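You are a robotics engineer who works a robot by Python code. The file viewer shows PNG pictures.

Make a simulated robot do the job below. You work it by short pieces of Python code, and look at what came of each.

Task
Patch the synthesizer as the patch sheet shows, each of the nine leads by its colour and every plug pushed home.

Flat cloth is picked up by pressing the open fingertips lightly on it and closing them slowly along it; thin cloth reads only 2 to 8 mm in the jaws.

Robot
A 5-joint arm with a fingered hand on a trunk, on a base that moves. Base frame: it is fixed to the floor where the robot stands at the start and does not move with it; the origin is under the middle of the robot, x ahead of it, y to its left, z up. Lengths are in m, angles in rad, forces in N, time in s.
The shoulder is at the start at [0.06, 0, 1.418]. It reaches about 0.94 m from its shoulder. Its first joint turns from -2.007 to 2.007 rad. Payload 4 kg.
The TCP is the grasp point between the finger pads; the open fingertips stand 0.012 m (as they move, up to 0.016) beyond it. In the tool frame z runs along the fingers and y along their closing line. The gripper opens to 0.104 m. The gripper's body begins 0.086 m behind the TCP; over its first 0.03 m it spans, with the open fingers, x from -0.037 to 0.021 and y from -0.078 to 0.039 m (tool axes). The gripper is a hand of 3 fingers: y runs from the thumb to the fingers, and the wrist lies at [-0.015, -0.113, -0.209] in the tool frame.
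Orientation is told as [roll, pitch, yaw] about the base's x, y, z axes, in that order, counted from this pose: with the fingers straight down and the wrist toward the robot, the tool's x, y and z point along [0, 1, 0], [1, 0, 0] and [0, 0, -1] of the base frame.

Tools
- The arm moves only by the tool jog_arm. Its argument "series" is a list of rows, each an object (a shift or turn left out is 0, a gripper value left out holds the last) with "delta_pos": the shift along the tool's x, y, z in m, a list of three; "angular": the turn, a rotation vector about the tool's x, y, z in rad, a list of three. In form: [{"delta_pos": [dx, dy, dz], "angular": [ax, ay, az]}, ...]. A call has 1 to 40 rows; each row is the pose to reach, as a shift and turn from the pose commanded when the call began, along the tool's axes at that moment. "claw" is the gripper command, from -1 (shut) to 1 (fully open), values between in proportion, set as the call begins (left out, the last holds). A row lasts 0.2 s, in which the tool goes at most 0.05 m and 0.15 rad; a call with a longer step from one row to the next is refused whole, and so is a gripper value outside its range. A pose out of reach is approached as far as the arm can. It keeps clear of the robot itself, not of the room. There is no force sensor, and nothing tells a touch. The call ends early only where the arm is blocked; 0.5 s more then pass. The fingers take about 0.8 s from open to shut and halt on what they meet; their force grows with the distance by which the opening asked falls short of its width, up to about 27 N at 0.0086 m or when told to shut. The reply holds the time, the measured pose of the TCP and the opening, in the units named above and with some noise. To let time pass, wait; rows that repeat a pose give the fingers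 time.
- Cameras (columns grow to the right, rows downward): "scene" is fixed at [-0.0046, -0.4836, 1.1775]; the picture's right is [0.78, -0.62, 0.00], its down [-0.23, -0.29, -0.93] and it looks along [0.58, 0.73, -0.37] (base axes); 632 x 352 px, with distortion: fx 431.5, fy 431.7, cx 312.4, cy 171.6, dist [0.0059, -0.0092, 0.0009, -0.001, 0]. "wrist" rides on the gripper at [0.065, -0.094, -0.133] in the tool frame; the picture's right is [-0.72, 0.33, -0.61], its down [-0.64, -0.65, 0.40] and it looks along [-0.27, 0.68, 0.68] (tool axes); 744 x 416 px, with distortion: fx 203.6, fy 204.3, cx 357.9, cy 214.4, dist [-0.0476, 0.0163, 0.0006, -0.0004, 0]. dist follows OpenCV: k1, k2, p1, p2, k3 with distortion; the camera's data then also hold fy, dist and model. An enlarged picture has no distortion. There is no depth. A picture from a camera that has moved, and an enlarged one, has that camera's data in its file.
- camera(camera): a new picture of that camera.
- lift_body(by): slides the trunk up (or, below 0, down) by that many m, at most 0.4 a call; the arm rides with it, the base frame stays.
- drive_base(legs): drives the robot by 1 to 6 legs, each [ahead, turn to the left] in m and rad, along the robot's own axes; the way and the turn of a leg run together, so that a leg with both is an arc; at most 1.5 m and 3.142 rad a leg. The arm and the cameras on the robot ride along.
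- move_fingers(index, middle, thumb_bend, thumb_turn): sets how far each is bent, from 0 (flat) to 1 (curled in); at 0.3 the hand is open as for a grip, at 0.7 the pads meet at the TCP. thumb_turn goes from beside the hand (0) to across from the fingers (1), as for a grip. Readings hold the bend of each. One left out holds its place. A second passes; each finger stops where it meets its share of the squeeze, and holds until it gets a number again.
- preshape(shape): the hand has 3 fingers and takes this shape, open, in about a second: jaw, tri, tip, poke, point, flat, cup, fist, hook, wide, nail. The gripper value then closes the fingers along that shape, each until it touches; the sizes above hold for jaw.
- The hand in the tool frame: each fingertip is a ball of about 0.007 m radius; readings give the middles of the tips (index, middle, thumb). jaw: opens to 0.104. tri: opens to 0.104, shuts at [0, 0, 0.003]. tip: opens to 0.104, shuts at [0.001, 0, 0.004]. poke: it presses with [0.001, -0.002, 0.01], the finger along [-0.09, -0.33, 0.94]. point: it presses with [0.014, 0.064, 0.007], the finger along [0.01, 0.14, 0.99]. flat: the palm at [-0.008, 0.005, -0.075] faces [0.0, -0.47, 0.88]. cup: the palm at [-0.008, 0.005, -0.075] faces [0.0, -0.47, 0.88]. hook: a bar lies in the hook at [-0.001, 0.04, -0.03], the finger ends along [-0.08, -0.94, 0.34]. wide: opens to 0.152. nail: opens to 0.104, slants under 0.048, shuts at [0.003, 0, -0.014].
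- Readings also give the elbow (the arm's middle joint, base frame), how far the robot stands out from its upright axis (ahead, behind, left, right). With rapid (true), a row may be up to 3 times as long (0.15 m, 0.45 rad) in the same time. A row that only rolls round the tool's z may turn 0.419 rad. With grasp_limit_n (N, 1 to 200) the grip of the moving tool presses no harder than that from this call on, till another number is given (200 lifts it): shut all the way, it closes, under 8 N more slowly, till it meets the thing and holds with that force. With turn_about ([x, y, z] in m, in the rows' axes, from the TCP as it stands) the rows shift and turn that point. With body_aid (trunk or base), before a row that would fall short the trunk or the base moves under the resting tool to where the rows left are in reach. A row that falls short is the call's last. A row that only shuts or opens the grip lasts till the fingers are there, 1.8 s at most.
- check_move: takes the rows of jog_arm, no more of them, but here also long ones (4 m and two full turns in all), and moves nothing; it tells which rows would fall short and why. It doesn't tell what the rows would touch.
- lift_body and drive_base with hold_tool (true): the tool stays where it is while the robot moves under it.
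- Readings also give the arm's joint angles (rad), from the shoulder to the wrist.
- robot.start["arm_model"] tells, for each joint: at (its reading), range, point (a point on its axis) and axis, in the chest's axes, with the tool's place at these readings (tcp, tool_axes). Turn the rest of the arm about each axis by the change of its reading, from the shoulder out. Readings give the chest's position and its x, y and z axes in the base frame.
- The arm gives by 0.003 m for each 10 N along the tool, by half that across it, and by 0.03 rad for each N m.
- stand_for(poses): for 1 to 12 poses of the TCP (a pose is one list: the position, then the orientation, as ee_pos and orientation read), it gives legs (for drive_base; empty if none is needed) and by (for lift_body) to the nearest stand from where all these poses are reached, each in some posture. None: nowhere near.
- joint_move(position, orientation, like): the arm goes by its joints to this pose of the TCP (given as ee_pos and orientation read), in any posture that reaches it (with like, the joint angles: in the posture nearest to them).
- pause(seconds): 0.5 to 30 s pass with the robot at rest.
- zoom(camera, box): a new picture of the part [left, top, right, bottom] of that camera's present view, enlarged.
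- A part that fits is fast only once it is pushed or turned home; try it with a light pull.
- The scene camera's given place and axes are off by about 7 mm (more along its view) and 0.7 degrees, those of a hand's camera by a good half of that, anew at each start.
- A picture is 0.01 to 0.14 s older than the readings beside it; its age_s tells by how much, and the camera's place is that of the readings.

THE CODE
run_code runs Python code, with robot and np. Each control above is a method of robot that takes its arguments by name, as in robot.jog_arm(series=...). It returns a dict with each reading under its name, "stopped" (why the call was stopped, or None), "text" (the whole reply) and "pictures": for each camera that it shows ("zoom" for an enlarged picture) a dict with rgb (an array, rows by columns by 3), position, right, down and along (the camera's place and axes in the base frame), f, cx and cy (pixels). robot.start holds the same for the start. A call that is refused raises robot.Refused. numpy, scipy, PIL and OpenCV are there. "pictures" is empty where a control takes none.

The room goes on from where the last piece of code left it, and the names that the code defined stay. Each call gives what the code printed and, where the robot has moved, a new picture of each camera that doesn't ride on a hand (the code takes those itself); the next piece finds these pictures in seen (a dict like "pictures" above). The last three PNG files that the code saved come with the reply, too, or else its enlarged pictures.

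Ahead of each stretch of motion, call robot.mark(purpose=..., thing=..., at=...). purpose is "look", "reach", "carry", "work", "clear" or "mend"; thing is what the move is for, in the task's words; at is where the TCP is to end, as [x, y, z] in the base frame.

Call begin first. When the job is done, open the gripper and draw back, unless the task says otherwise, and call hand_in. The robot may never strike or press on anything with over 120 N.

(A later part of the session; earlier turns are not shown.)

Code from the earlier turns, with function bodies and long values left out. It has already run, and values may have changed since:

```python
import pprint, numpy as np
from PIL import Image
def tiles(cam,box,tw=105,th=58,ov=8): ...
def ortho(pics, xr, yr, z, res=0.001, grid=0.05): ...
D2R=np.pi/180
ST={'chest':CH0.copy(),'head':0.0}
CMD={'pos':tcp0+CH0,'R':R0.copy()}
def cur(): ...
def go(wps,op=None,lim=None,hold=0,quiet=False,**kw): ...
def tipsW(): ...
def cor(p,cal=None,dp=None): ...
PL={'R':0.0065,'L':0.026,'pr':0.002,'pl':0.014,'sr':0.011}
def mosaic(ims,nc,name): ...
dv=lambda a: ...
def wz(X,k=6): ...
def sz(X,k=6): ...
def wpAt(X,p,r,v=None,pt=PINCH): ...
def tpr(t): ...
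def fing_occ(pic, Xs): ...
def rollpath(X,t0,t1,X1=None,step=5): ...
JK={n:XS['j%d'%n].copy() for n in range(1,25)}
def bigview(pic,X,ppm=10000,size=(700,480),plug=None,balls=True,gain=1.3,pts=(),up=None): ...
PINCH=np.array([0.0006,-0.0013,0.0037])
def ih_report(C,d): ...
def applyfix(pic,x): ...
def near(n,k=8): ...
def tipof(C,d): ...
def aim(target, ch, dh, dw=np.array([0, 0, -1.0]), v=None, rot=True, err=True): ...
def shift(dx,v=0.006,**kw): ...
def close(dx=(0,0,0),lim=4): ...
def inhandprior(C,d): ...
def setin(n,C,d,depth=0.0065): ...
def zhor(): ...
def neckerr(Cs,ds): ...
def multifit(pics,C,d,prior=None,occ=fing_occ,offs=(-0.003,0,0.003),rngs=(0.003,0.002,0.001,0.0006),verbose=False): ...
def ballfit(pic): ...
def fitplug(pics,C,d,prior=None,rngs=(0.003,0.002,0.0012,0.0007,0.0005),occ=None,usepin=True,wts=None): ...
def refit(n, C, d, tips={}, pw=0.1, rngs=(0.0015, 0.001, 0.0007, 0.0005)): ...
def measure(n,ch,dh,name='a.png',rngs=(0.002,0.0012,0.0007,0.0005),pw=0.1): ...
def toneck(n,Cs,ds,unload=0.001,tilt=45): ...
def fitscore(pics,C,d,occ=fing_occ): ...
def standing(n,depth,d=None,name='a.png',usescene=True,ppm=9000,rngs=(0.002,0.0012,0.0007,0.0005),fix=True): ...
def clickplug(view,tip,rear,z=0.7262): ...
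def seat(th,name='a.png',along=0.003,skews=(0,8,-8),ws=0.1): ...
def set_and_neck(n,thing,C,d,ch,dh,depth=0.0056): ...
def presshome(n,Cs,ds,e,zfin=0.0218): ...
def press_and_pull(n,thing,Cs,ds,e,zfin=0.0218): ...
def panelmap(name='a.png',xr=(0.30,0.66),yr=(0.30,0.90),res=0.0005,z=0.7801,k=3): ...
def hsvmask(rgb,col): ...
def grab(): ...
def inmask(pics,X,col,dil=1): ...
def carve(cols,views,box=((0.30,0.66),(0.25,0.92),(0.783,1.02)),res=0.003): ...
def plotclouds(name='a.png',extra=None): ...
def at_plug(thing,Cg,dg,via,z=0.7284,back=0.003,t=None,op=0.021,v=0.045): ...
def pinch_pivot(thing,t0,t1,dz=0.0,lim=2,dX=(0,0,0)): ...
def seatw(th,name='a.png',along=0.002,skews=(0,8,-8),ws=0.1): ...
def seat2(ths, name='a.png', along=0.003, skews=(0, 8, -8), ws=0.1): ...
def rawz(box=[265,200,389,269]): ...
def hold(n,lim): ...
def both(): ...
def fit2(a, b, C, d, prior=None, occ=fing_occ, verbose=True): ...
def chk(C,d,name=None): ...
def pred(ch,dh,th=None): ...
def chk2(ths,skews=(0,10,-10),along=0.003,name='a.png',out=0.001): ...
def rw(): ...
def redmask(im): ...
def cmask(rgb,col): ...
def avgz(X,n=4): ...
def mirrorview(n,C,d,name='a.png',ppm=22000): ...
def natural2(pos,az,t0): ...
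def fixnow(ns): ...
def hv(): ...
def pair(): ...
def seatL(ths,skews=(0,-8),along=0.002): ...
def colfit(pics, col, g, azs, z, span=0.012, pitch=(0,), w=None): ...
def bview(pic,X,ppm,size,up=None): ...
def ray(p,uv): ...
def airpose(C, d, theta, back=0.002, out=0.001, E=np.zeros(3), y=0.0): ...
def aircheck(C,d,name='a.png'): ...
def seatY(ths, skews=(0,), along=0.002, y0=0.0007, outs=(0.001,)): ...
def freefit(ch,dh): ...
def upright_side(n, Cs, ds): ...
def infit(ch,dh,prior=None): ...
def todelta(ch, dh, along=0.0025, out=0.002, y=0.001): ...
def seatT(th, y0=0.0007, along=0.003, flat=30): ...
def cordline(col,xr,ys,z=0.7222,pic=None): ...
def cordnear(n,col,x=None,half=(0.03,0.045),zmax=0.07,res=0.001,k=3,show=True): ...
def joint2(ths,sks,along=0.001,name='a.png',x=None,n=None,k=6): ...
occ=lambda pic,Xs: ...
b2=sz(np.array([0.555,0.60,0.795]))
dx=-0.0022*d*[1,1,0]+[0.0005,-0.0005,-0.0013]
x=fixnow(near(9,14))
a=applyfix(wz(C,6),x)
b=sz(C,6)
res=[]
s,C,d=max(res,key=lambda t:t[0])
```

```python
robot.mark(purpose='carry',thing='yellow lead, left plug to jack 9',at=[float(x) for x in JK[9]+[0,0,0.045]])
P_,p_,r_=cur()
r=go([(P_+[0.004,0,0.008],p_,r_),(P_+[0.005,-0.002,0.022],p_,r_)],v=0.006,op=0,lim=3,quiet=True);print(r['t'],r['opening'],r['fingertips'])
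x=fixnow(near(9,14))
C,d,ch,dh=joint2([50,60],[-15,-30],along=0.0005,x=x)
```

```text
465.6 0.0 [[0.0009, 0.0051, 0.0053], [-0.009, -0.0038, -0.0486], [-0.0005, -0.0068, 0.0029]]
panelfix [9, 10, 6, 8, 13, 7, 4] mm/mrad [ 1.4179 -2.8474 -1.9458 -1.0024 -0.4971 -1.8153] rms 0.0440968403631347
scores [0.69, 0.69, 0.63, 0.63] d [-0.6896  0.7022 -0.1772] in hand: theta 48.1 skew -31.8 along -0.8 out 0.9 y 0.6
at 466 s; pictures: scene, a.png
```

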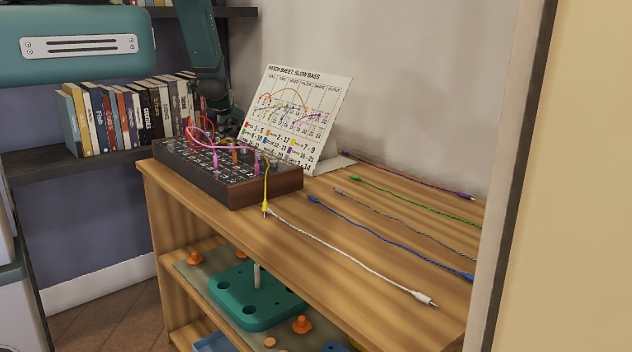

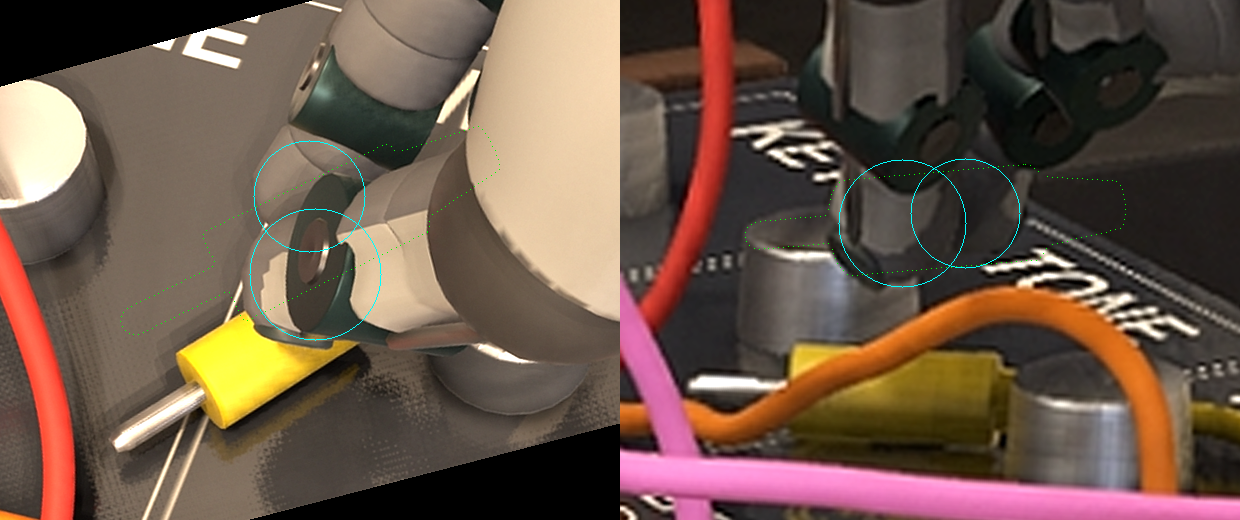

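```python
x=fixnow(near(9,14))
Cf=np.array([0.548,0.667,0.786])
a=applyfix(wz(Cf,6),x);b=sz(Cf,6)
res=[]
for az in (142,150,158):
    C1,d1=multifit([a,b],Cf,dv(az),prior=lambda C,d:[(C[2]-0.786)*3e3,d[2]*30]);res.append((fitscore([a],C1,d1)+fitscore([b],C1,d1),C1,d1))
    print(round(res[-1][0],2),C1,'az %.1f pitch %.1f'%(np.arctan2(d1[1],d1[0])/D2R,np.arcsin(d1[2])/D2R))
s,Cy,dy=max(res,key=lambda t:t[0])
vw=[cor(p) for p in tiles('wrist',[0,0,744,416],tw=248,th=139,ov=0)];vw=[applyfix(p,x) for p in vw]
vs=[sz(np.array([0.48,0.72,0.84]),5),sz(np.array([0.47,0.52,0.83]),5),sz(np.array([0.50,0.36,0.77]),5)]
carve(['red','yellow','orange','pink'],[vw,vs],res=0.002,box=((0.36,0.64),(0.3,0.86),(0.782,0.93)))
plotclouds('a.png',extra=np.array(tipsW()))
Image.fromarray(ortho(vw,(0.38,0.64),(0.42,0.84),0.7801,0.0004)).save('b.png')
```

```text
panelfix [9, 10, 6, 8, 13, 7, 4] mm/mrad [ 1.4177 -2.8473 -1.9453 -1.0111 -0.4992 -1.8178] rms 0.04399313968483711
1.16 [0.5491 0.6659 0.7872] az 144.5 pitch -0.3
1.13 [0.5502 0.6668 0.7833] az 145.4 pitch 3.6
0.99 [0.5505 0.6683 0.7852] az 160.5 pitch -3.9
at 466 s; pictures: a.png, b.png
```

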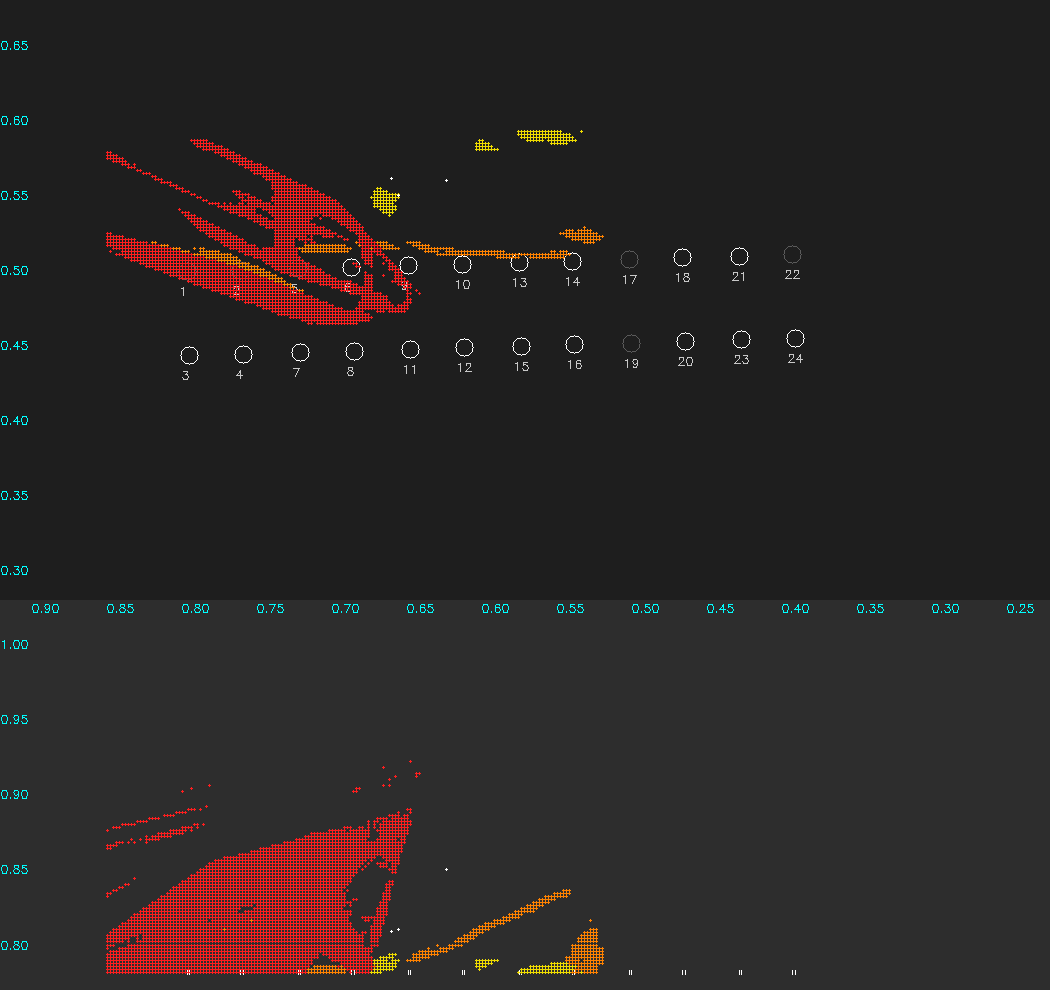

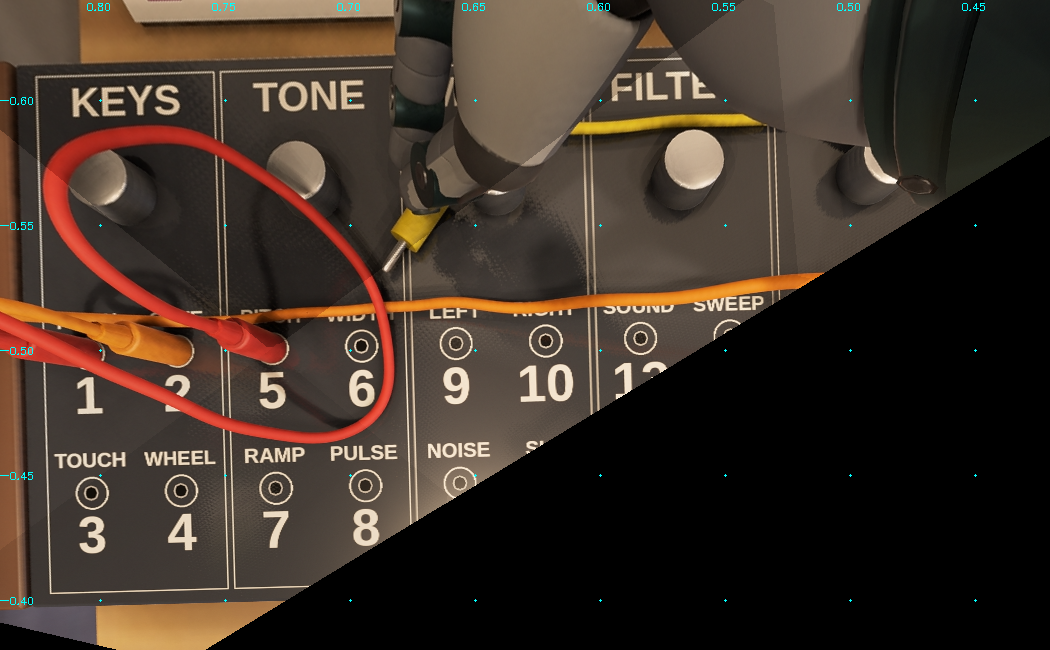

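```python
Ec=np.array([0.0010,-0.0015,-0.0012])
Xg=np.array([0.5505,0.6662,0.7995])-Ec;tn=natural2(Xg,144*D2R,-0.1);print(tn/D2R)
W=[wpAt(Xg,*tpr(tn),0.02)]
robot.mark(purpose='mend',thing='yellow lead, fallen left plug',at=[float(v) for v in W[-1][0]-[0,0,0.012]])
r=go(rollpath(CMD['pos']+CMD['R']@PINCH,30*D2R,tn,Xg),op=0.018,lim=4,w=0.12,quiet=True)
x=fixnow(near(9,14))
a=applyfix(wz(Cf,6),x);b=sz(Cf,6)
res=[]
for az in (136,144,152):
    C1,d1=multifit([a,b],Cf,dv(az),prior=lambda C,d:[(C[2]-0.786)*3e3,d[2]*30]);res.append((fitscore([a],C1,d1)+fitscore([b],C1,d1),C1,d1))
    print(round(res[-1][0],2),C1,'az %.1f pitch %.1f'%(np.arctan2(d1[1],d1[0])/D2R,np.arcsin(d1[2])/D2R))
s,Cy,dy=max(res,key=lambda t:t[0]);ch,dh=ih_report(Cy,dy)
mosaic([bigview(p,Cy,8000,(620,520),plug=(Cy,dy)) for p in (a,b)],2,'a.png')
```

```text
-4.290563721036765
panelfix [9, 10, 6, 11, 12, 8, 13, 7, 4] mm/mrad [ 1.9343 -3.0882 -0.7295 -0.2309  0.7673 -0.222 ] rms 0.0670684866245565
1.55 [0.5523 0.6707 0.7844] az 147.5 pitch 3.0
1.2 [0.5513 0.6705 0.7862] az 157.7 pitch 1.9
1.08 [0.5479 0.6656 0.7841] az 146.8 pitch 3.5
in hand: theta 97.5 skew -3.4 along 1.2 out 14.7 y 5.4
at 468 s; pictures: scene, a.png
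```

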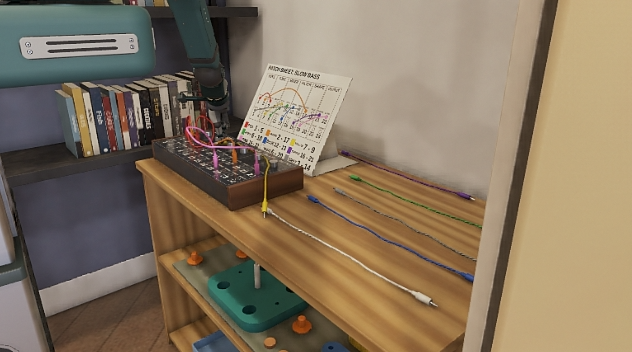

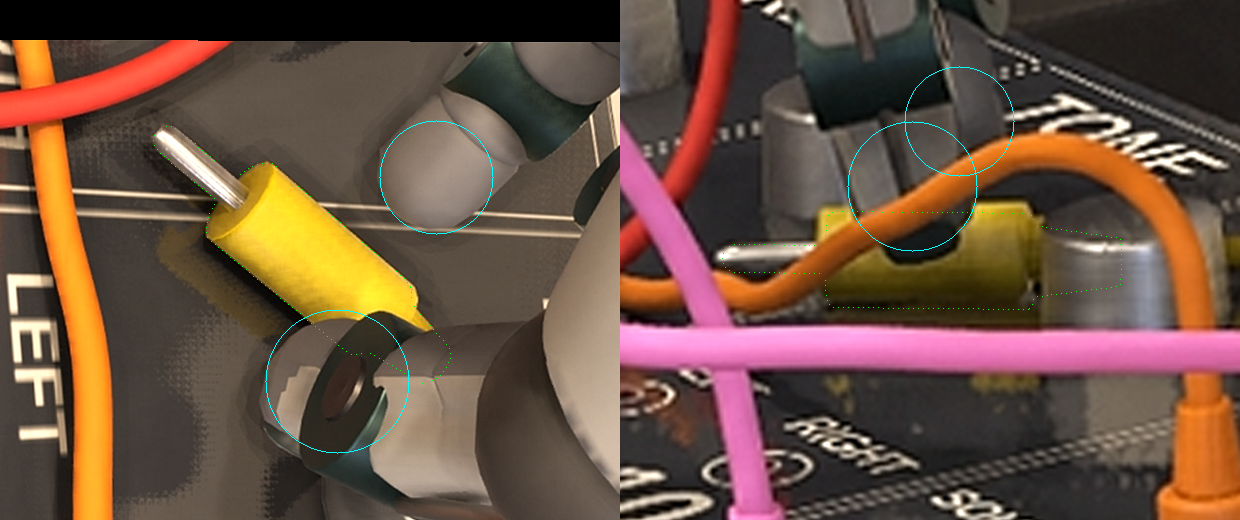

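```python
Cy,dy=multifit([a],Cy+[-0.0015,-0.0007,0.0015],dv(146),prior=lambda C,d:[(C[2]-0.7858)*3e4,d[2]*300],verbose=True)
Ec=ST['P']-CMD['pos'];print(Ec)
Xg=Cy-0.002*dy;Xg[2]=0.7870;Xg=Xg-Ec;tn=natural2(Xg,np.arctan2(dy[1],dy[0]),-0.1);print(tn/D2R)
r=go([wpAt(Xg+[0,0,0.007],*tpr(tn),0.008),wpAt(Xg,*tpr(tn),0.006)],quiet=True)
r=close(lim=2)
x=fixnow(near(9,14))
a=applyfix(wz(Cy,6),x);b=sz(Cy,6)
C,d=multifit([a,b],Cy,dy);print(C,d,fitscore([a],C,d),fitscore([b],C,d));ch,dh=ih_report(C,d);print(ST['P']+ST['R']@PINCH)
mosaic([bigview(p,C,8000,(620,520),plug=(C,d)) for p in (a,b)],2,'a.png')
```

```text
0.95 [0.5515 0.6702 0.7858] 145.57597114472264 0.013018622914039574
0.95 [0.5515 0.6702 0.7858] 145.57814685857252 0.01343793116957762
0.95 [0.5515 0.6702 0.7858] 145.57956626467418 0.014726491523123771
[ 0.0015 -0.0026 -0.0017]
-5.366614449840478
t 470.5 stopped None open 0.0084 bend [0.67, 0.95, 0.66, 1.0] chest [0.0429, 0.1536, 1.2817]
 cmd [0.5515 0.672  0.7925] meas [0.5503 0.6729 0.7934] err mm [-1.1557  0.8767  0.8723] rot mrad [ 0.5402  3.3569 -1.7705] ee-meas [ 0.2549  0.6759 -0.7613]
 tips [[0.0005, 0.0103, 0.0036], [-0.0087, -0.0031, -0.0493], [0.0003, -0.0124, 0.0023]]
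panelfix [9, 10, 6, 11, 12, 8, 13, 7, 4] mm/mrad [ 1.8775 -3.4224 -1.6232 -0.6919  0.4993 -1.2795] rms 0.06799808102080679
[0.5504 0.6689 0.7862] [-0.8423  0.5388 -0.0135] 0.9433167262410047 0.7052558260633812
in hand: theta 94.4 skew -2.0 along 0.9 out 1.8 y -0.2
[0.5513 0.6686 0.788 ]
at 471 s; pictures: scene, a.png
```

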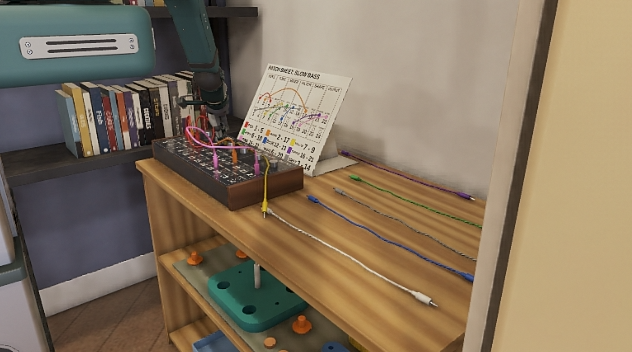

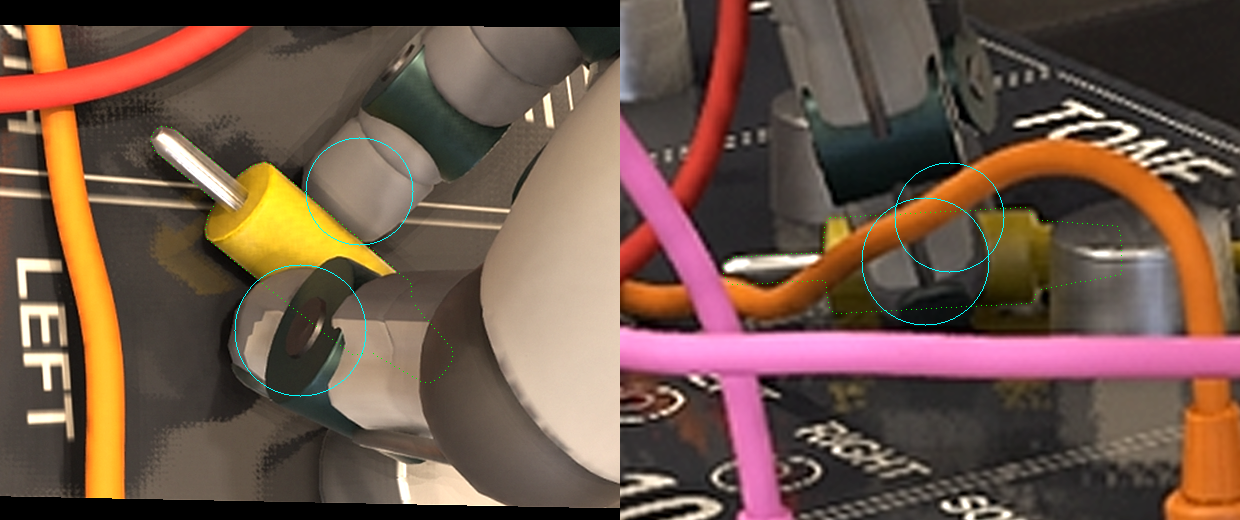

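```python
Ec=np.array([0.0010,-0.0020,-0.0012]);K=np.array([0.5597,0.6389,0])
X0=CMD['pos']+CMD['R']@PINCH
Xa=X0+[0.001,0,0.026];Xb=K+0.0265*dv(127)+[0,0,0.812]-Ec;tb=natural2(Xb,126*D2R,0.2);print(tb/D2R,Xb)
W=[wpAt(Xa,*cur()[1:],0.008)]+rollpath(Xa,tn,tb,Xb)+[wpAt(Xb+[0,0,-0.007],*tpr(tb),0.006)]
robot.mark(purpose='mend',thing='yellow lead, left plug propped on its neck',at=[float(v) for v in W[-1][0]])
r=go(W,op=0,lim=2,v=0.01,w=0.08,quiet=True);print(r['t'],r['opening'],r['fingertips'])
x=fixnow(near(9,14))
C,d,ch,dh=joint2([80,95],[0,-12],along=0.001,x=x);print(C,np.arctan2(d[1],d[0])/D2R,np.arcsin(d[2])/D2R)
```

```text
8.65634908183752 [0.5428 0.6621 0.8132]
473.1 0.0063 [[0.0005, 0.0103, 0.0036], [-0.0078, -0.003, -0.0511], [0.0003, -0.0122, 0.0035]]
panelfix [9, 10, 6, 11, 12, 8, 13, 7, 4] mm/mrad [ 1.961  -2.1192 -1.4935 -1.0139 -0.1348 -0.4829] rms 0.07106836345076854
scores [1.73, 1.47, 1.46, 1.04] d [-0.6616  0.7439  0.0945] in hand: theta 86.8 skew -5.8 along 1.0 out 3.0 y 0.4
[0.5415 0.6606 0.8017] 131.65134335297242 5.421689257014093
at 474 s; pictures: scene, a.png
```

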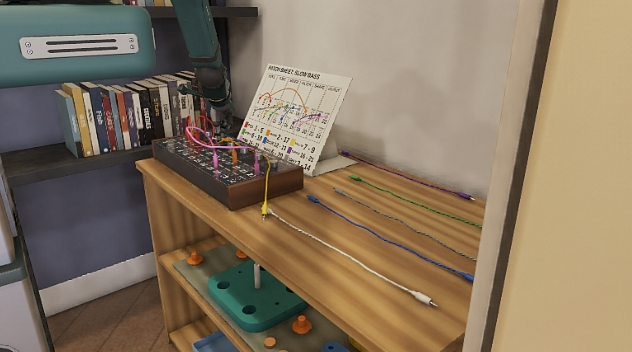

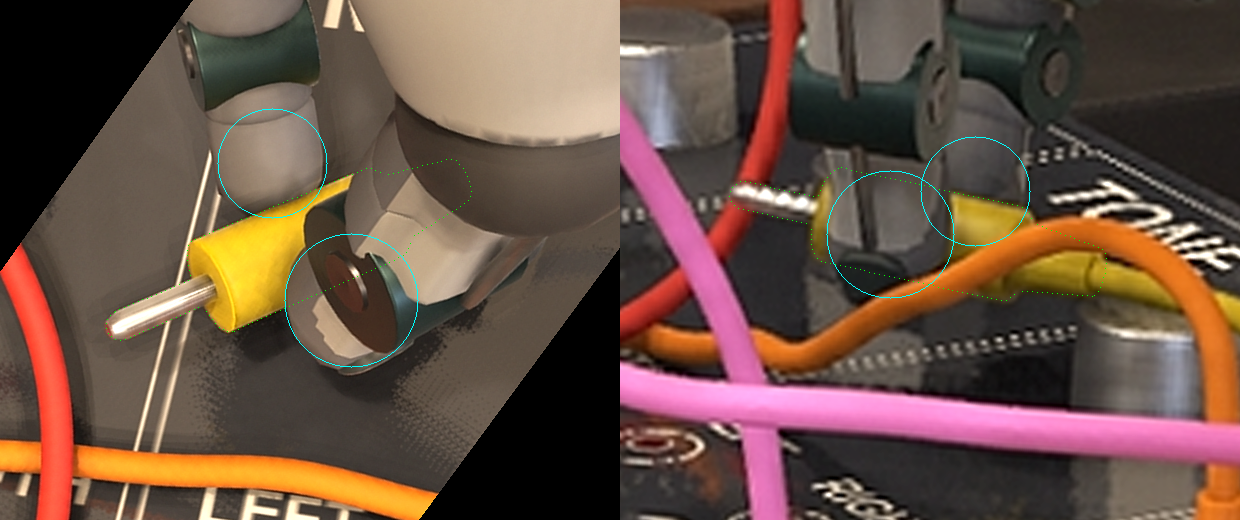

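```python
Ec=ST['P']-CMD['pos'];print(Ec)
X0=CMD['pos']+CMD['R']@PINCH
Xc=K+0.0255*dv(123)+[0,0,0.7955]-Ec;tc=natural2(Xc,119*D2R,0.3);print(tc/D2R)
r=go(rollpath(X0,tb,tc,Xc),op=0,lim=2,v=0.005,w=0.08,quiet=True);print(r['t'],r['opening'],r['fingertips'])
r=shift([0,0,-0.003],v=0.003,op=0.0135,lim=4,hold=1,quiet=True);print(r['t'],r['opening'],r['fingertips'])
x=fixnow(near(9,14))
C,d,ch,dh=joint2([48,60],[-5,-20],along=0.001,x=x);print(C,np.arctan2(d[1],d[0])/D2R,np.arcsin(d[2])/D2R,ST['P']+ST['R']@PINCH)
```

```text
[ 0.0005 -0.0025 -0.0018]
14.025929445670231
474.7 0.0079 [[0.0013, 0.0079, 0.0025], [-0.0078, -0.003, -0.0511], [0.0008, -0.0107, 0.0032]]
475.5 0.0117 [[0.0015, 0.0111, 0.0038], [-0.0078, -0.003, -0.0511], [0.0009, -0.014, 0.0027]]
panelfix [9, 10, 6, 11, 8, 13, 7, 4] mm/mrad [ 1.2005 -2.5456 -2.1192 -0.519   0.1119 -2.6617] rms 0.052952063335923324
scores [1.66, 1.65, 1.65, 1.37] d [-0.5822  0.7222 -0.3735] in hand: theta 53.8 skew -9.2 along 2.5 out 1.3 y -0.7
[0.5439 0.6617 0.7904] 128.87729619612207 -21.931888105629056 [0.5457 0.6608 0.7925]
at 476 s; pictures: scene, a.png
```

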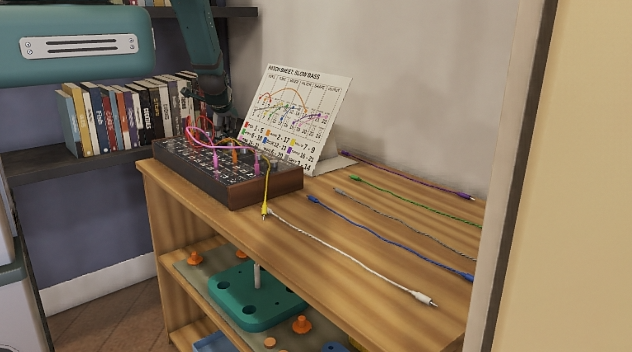

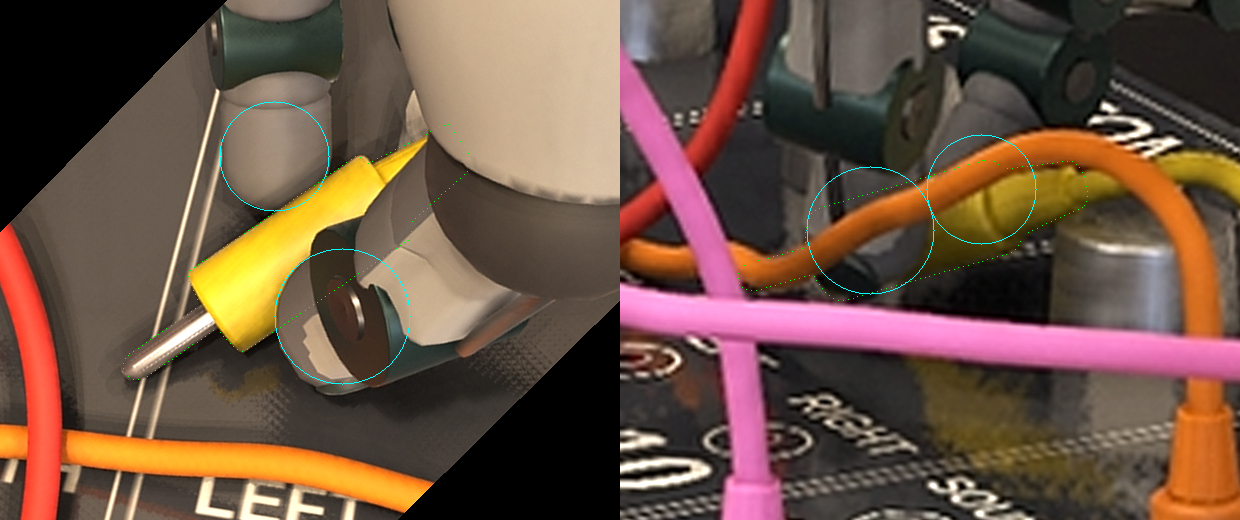

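```python
X0=CMD['pos']+CMD['R']@PINCH
r=go([wpAt(X0+[-0.0003,0,-0.0012],*tpr(23*D2R))],w=0.08,quiet=True)
r=close(lim=2)
x=fixnow(near(9,14))
C,d,ch,dh=joint2([45],[-10,-20],along=0.002,x=x);print(C,np.arctan2(d[1],d[0])/D2R,np.arcsin(d[2])/D2R,ST['P']+ST['R']@PINCH)
```

```text
t 478.4 stopped None open 0.0102 bend [0.67, 0.96, 0.65, 1.0] chest [0.043, 0.1537, 1.2816]
 cmd [0.5458 0.6615 0.7966] meas [0.5465 0.6622 0.7972] err mm [0.6476 0.7513 0.5587] rot mrad [-2.0367  1.675  -1.5943] ee-meas [-2.5707 -0.1489  0.3941]
 tips [[0.0008, 0.0107, 0.0046], [-0.0093, -0.0032, -0.0514], [0.0, -0.0127, 0.0029]]
panelfix [9, 10, 6, 11, 8, 13, 7, 4] mm/mrad [-0.2603 -2.9014 -2.1079 -0.1842  0.1265 -0.8467] rms 0.05442692422028514
scores [1.64, 1.64] d [-0.5042  0.7914 -0.3457] in hand: theta 46.3 skew -12.9 along 2.6 out 1.4 y -0.4
[0.5428 0.6622 0.7897] 122.50418722468515 -20.224260528127214 [0.5443 0.6608 0.7919]
at 479 s; pictures: scene, a.png
```

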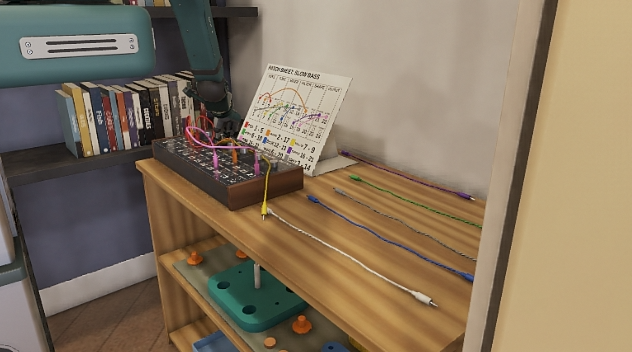

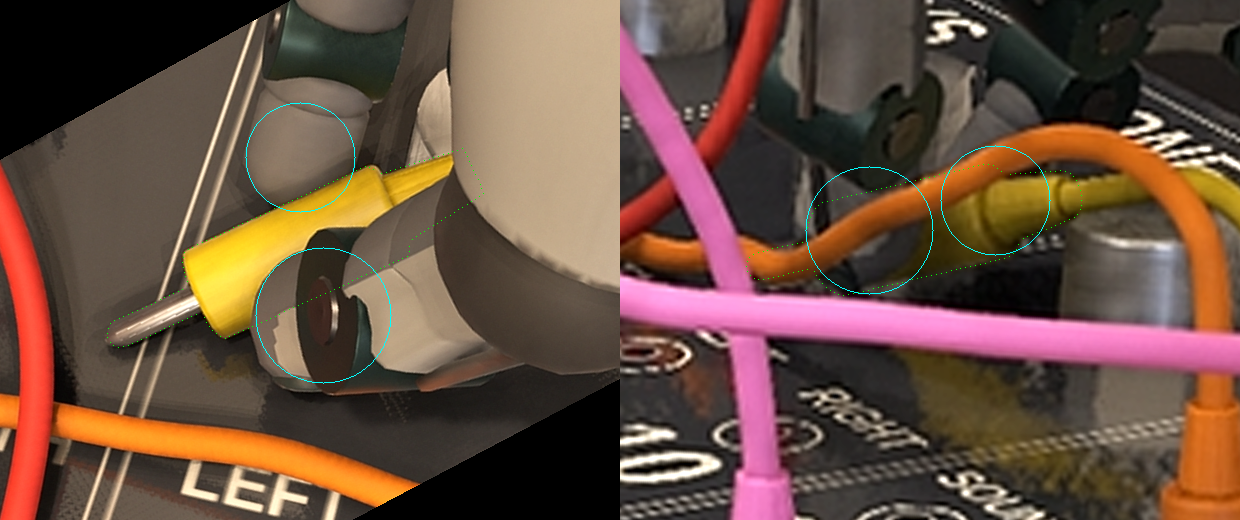

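```python
C_,d_,ch_,dh_,im=seatY([46*D2R],skews=(-13,),along=0.0025,outs=(0.001,))
mosaic([im],1,'a.png')
```

```text
score 0.89 in hand: theta 46.5 skew -13.1 along 3.1 out 2.8 y 0.6
at 479 s; pictures: a.png
```

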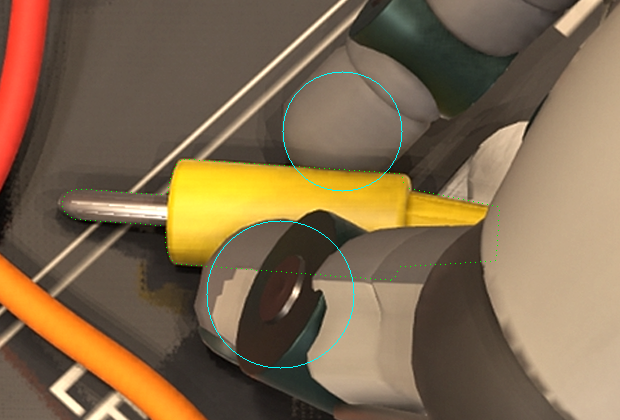

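```python
robot.mark(purpose='mend',thing='yellow lead, left plug seated deeper',at=[float(v) for v in CMD['pos']+[0,0,-0.0025]])
P_,p_,r_=cur()
r=go([(P_,p_,r_),(P_+[-0.0007,0.0010,-0.0024],p_,r_)],v=0.002,op=0.015,lim=4,quiet=True)
r=close(lim=2)
C_,d_,ch_,dh_,im=seatY([46*D2R],skews=(-13,-20),along=0.002,outs=(0.001,))
x=fixnow(near(9,14))
C,d,ch,dh=joint2([45],[-10,-20],along=0.002,x=x,name='b.png');print(C,np.arctan2(d[1],d[0])/D2R,np.arcsin(d[2])/D2R,ST['P']+ST['R']@PINCH)
mosaic([im],1,'a.png')
```

```text
t 481.4 stopped None open 0.0116 bend [0.66, 0.95, 0.66, 1.0] chest [0.043, 0.1537, 1.2816]
 cmd [0.5451 0.6625 0.7942] meas [0.5442 0.6634 0.7942] err mm [-0.8757  0.9343 -0.0884] rot mrad [ 0.491   2.8292 -1.0886] ee-meas [-0.0474 -0.4318 -0.5588]
 tips [[0.0012, 0.0119, 0.0034], [-0.0082, -0.0039, -0.0504], [0.0007, -0.0116, 0.0032]]
score 0.90 in hand: theta 43.6 skew -13.5 along -0.0 out -1.4 y 0.6
panelfix [9, 10, 6, 11, 8, 13, 7, 4] mm/mrad [ 1.2982 -3.0165 -1.4967 -1.4221 -0.2469 -2.1211] rms 0.05326595220967132
scores [1.56, 1.37] d [-0.5242  0.768  -0.368 ] in hand: theta 44.6 skew -14.3 along 0.2 out -1.0 y 0.9
[0.5442 0.6629 0.7902] 124.31614897724984 -21.594937297490656 [0.5437 0.6619 0.7895]
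at 481 s; pictures: scene, b.png, a.png
```

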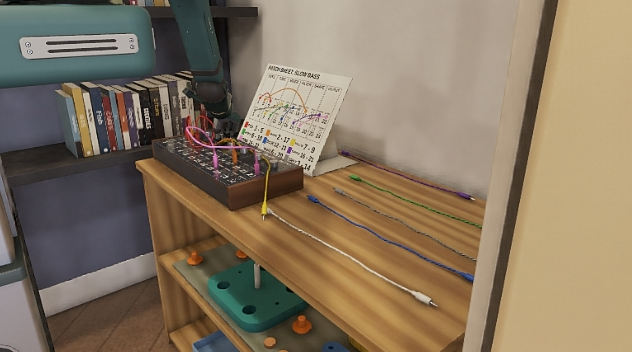

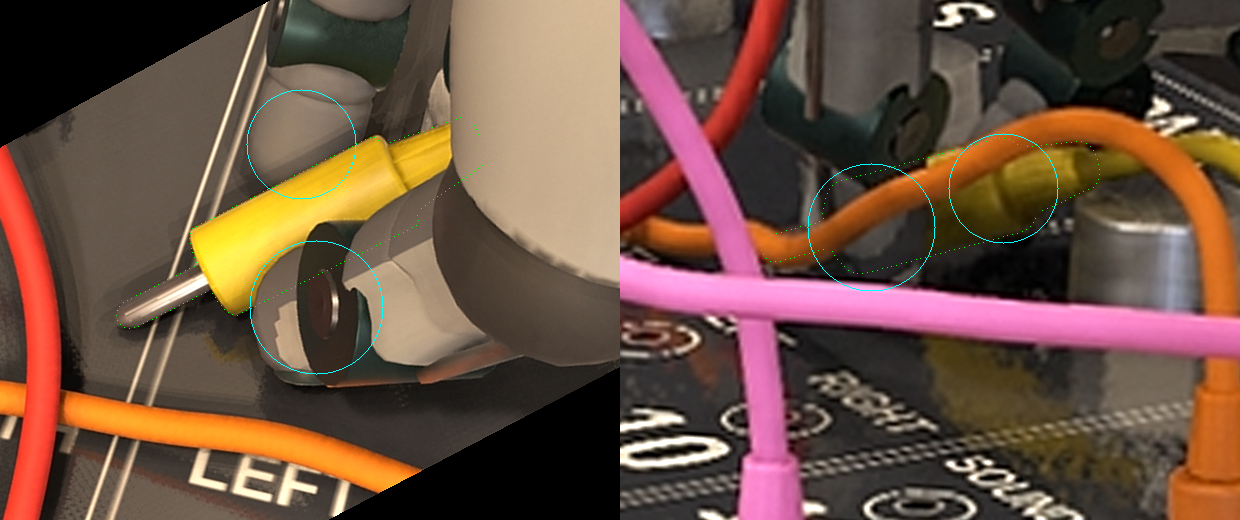

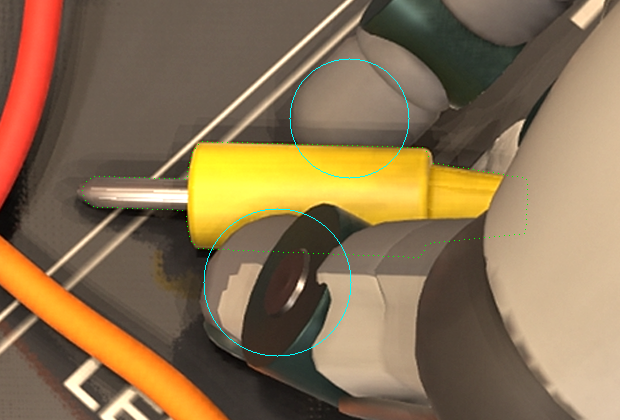

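```python
robot.mark(purpose='carry',thing='yellow lead, left plug to jack 9',at=[float(x) for x in JK[9]+[0,0,0.045]])
X0=CMD['pos']+CMD['R']@PINCH;t0=23*D2R
Xa=X0+[0,-0.001,0.010];Xm=np.array([0.530,0.653,0.826]);Xe=np.array([0.499,0.657,0.832])
W=[wpAt(Xa,*cur()[1:],0.008)]+rollpath(Xa,t0,-10*D2R,Xm)+rollpath(Xm,-10*D2R,-47*D2R,Xe)
r=go(W,op=0,lim=5,v=0.03,w=0.11,quiet=True);print(r['t'],r['opening'],r['fingertips'])
x=fixnow(near(9,6))
C,d,ch,dh=joint2([44,54],[-10,0],along=0.0005,x=x,n=9)
```

```text
485.9 0.0082 [[0.0015, 0.0111, 0.0037], [-0.0077, -0.0034, -0.0561], [0.0018, -0.0122, 0.0031]]
panelfix [9, 10, 6, 11, 12, 8] mm/mrad [ 1.4861 -1.5105 -0.6208 -1.0942  1.6674 -1.4776] rms 0.043000774072970746
scores [1.3, 0.92, 0.91, 0.83] d [ 0.0211  0.0917 -0.9956] in hand: theta 44.6 skew 5.2 along 0.9 out -2.4 y 0.4
tip-jack [-3.6773  0.5322 24.0231]
at 486 s; pictures: scene, a.png
```

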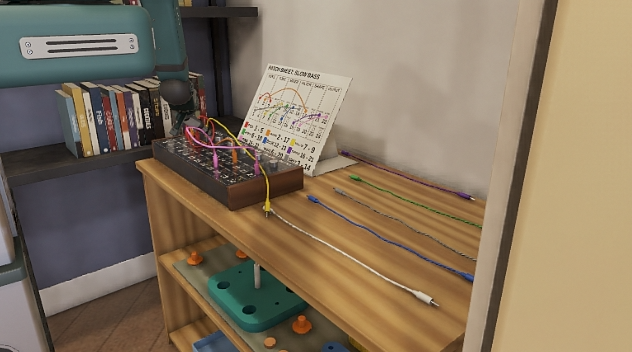

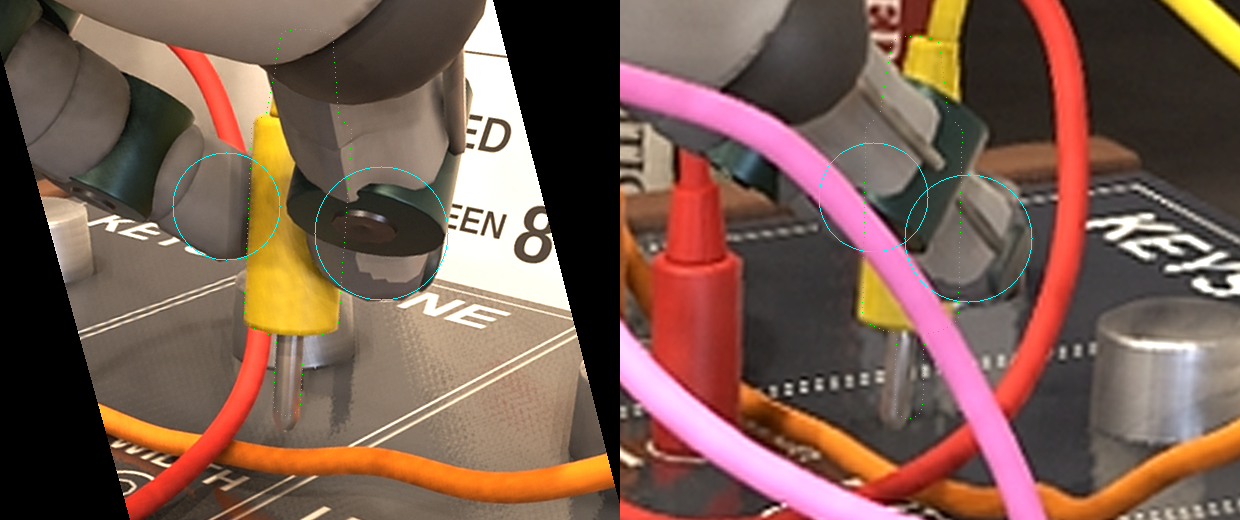

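```python
th=48*D2R;dh=np.array([np.sin(th),np.tan(4*D2R),np.cos(th)]);dh/=np.linalg.norm(dh);ch=ch+np.array([-np.cos(th),0,np.sin(th)])*0.001
w1=aim(JK[9]+[-0.003,0,0.012],ch,dh,v=0.012);w3=aim(JK[9]+[0,0,0.003],ch,dh,v=0.007)
r=go([w1,w3],w=0.08,quiet=True);print(r['t'],r['opening'],r['fingertips'])
C,d,ch,dh=measure(9,ch,dh)
```

```text
487.1 0.0084 [[0.0015, 0.0111, 0.0037], [-0.0077, -0.0034, -0.0561], [0.0013, -0.0119, 0.0028]]
panelfix [9, 10, 11, 12, 8, 13, 15, 7, 14, 4] mm/mrad [ 2.1695 -2.0861 -0.5002 -0.955   0.9317 -2.614 ] rms 0.03368218794515187
cands [(1.41, [-2.5, -3.7, 3.8]), (1.41, [-2.0, -3.2, 3.8]), (1.29, [-1.9, -1.6, 3.6]), (1.28, [-1.8, -1.5, 3.6]), (1.26, [-1.8, -1.2, 3.7])]
tip-jack mm [-2.4607 -3.6671  3.7739] d [-0.0825 -0.1466 -0.9857] score 0.73 0.68 true-cmd [ 1.725  -1.3193 -0.5779]
in hand: theta 54.5 skew -3.6 along 0.9 out -1.3 y 0.8
at 487 s; pictures: scene, a.png
```

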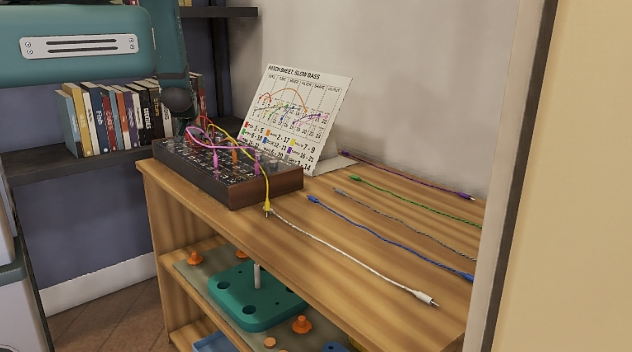

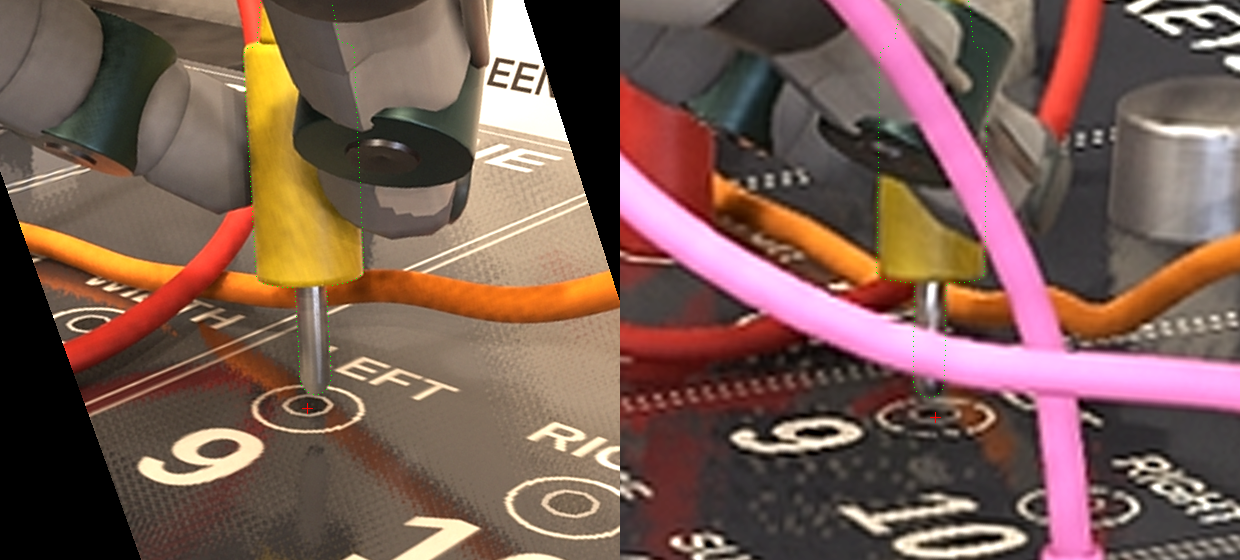

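```python
def refit_tip(n,C,d,tipmm,w=3.0):
    a,b=ST['ab'];T=JK[n]+np.array(tipmm)*1e-3
    pr=lambda C,d:np.r_[(tipof(C,d)-T)*1e3*w,np.array(inhandprior(C,d))*[0.1,0]]
    C,d=fitplug([a,b],C,d,prior=pr,occ=fing_occ,rngs=(0.0012,0.0007,0.0005));print((tipof(C,d)-JK[n])*1e3,d,fitscore([a],C,d),fitscore([b],C,d));return (C,d)+ih_report(C,d)
C,d,ch,dh=refit_tip(9,C,d,[-2.1,-3.2,3.6])
r=go([aim(JK[9]+[0,0,0.0025],ch,dh,v=0.005)],w=0.06,quiet=True);print(r['t'],r['opening'],r['fingertips'])
C,d,ch,dh=measure(9,ch,dh)
```

```text
[-2.245  -3.4109  3.7424] [-0.0739 -0.136  -0.9879] 0.7437375858379992 0.6775204693577326
in hand: theta 53.9 skew -3.1 along 0.9 out -1.3 y 0.7
488.4 0.0084 [[0.0015, 0.0111, 0.0037], [-0.0077, -0.0034, -0.0561], [0.0001, -0.0121, 0.0025]]
panelfix [9, 10, 11, 12, 13, 15, 16] mm/mrad [ 1.2589 -1.5235 -1.3925 -1.9904 -1.0892 -1.1517] rms 0.04220249048232773
cands [(1.61, [-1.1, -0.6, 2.6]), (1.6, [-1.3, -0.7, 2.6]), (1.6, [-1.3, -0.7, 2.6]), (1.6, [-1.4, -0.7, 2.6]), (1.59, [-0.9, -0.3, 2.6])]
tip-jack mm [-1.1314 -0.5513  2.5806] d [-0.0227 -0.0135 -0.9997] score 0.90 0.70 true-cmd [ 1.3567 -1.5226 -0.5867]
in hand: theta 55.3 skew -3.6 along 0.9 out -1.4 y 0.8
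at 490 s; pictures: scene, a.png
```

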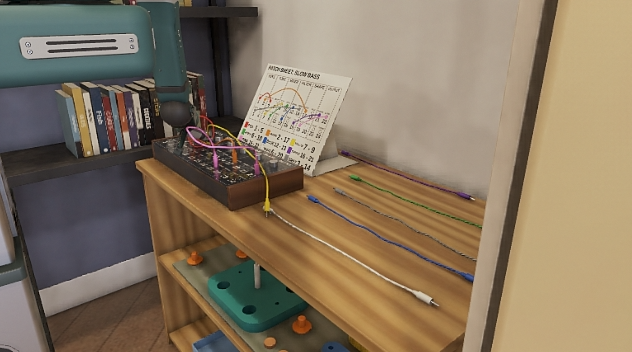

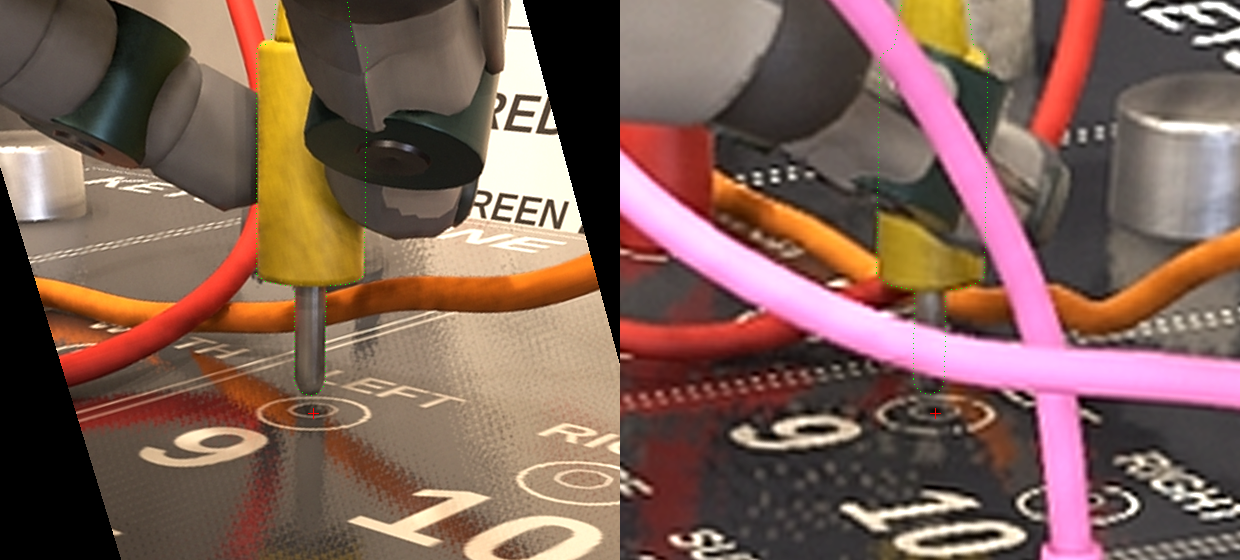

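```python
robot.mark(purpose='work',thing='yellow lead, left plug pushed into jack 9',at=[float(v) for v in CMD['pos']+JK[9]-tipof(C,d)+[0,0,-0.0135]])
r=setin(9,C,d,0.0056)
Cs,ds=standing(9,0.0038,name='b.png');ih_report(Cs,ds)
gap=((Cs+ds*PL['L']/2)[2]-JK[9][2])*1e3
if ds[2]<-0.985 and gap<10.8:
    r=toneck(9,Cs,ds)
    Cs,ds=standing(9,0.0038);e=neckerr(Cs,ds)
```

```text
t 491.4 stopped None open 0.0091 bend [0.66, 0.99, 0.66, 1.0] chest [0.0428, 0.1535, 1.2817]
 cmd [0.5008 0.6598 0.8048] meas [0.5001 0.6599 0.8064] err mm [-0.681   0.0731  1.5189] rot mrad [2.6956 1.0025 3.3145] ee-meas [-0.4955  1.7472  0.0316]
 tips [[0.0015, 0.0111, 0.0037], [-0.0077, -0.0034, -0.0561], [0.0001, -0.012, 0.0023]]
panelfix [10, 11, 12, 13, 15, 16] mm/mrad [ 2.4347 -1.1722 -0.8979 -1.8713  0.0696 -2.3204] rms 0.0324834623677146
cands [(1.49, [-0.044, -0.035]), (1.48, [-0.044, -0.037]), (1.48, [-0.044, -0.037]), (1.48, [-0.043, -0.034]), (1.48, [-0.044, -0.037]), (1.48, [-0.044, -0.036]), (1.48, [-0.043, -0.033])]
gap mm 10.0 lean [-0.0439 -0.0355 -0.9984] C-jack [ 1.1587  0.9407 22.6758]
in hand: theta 56.9 skew -4.6 along 0.0 out -1.3 y 0.9
panelfix [10, 6, 11, 12, 8, 13, 15, 7, 14] mm/mrad [ 2.6256 -2.095  -1.3075 -2.5045  3.1523 -2.4723] rms 0.042959998365547425
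cands [(1.51, [-0.066, 0.058]), (1.51, [-0.066, 0.054]), (1.5, [-0.066, 0.06]), (1.49, [-0.065, 0.06]), (1.47, [-0.074, 0.04]), (0.74, [-0.058, -0.18]), (0.71, [-0.017, -0.147])]
gap mm 10.1 lean [-0.0665  0.0575 -0.9961] C-jack [ 1.7354 -1.5201 22.7508]
neck err: fwd -0.4 side -3.8 up 0.6
at 494 s; pictures: scene, b.png, a.png
```

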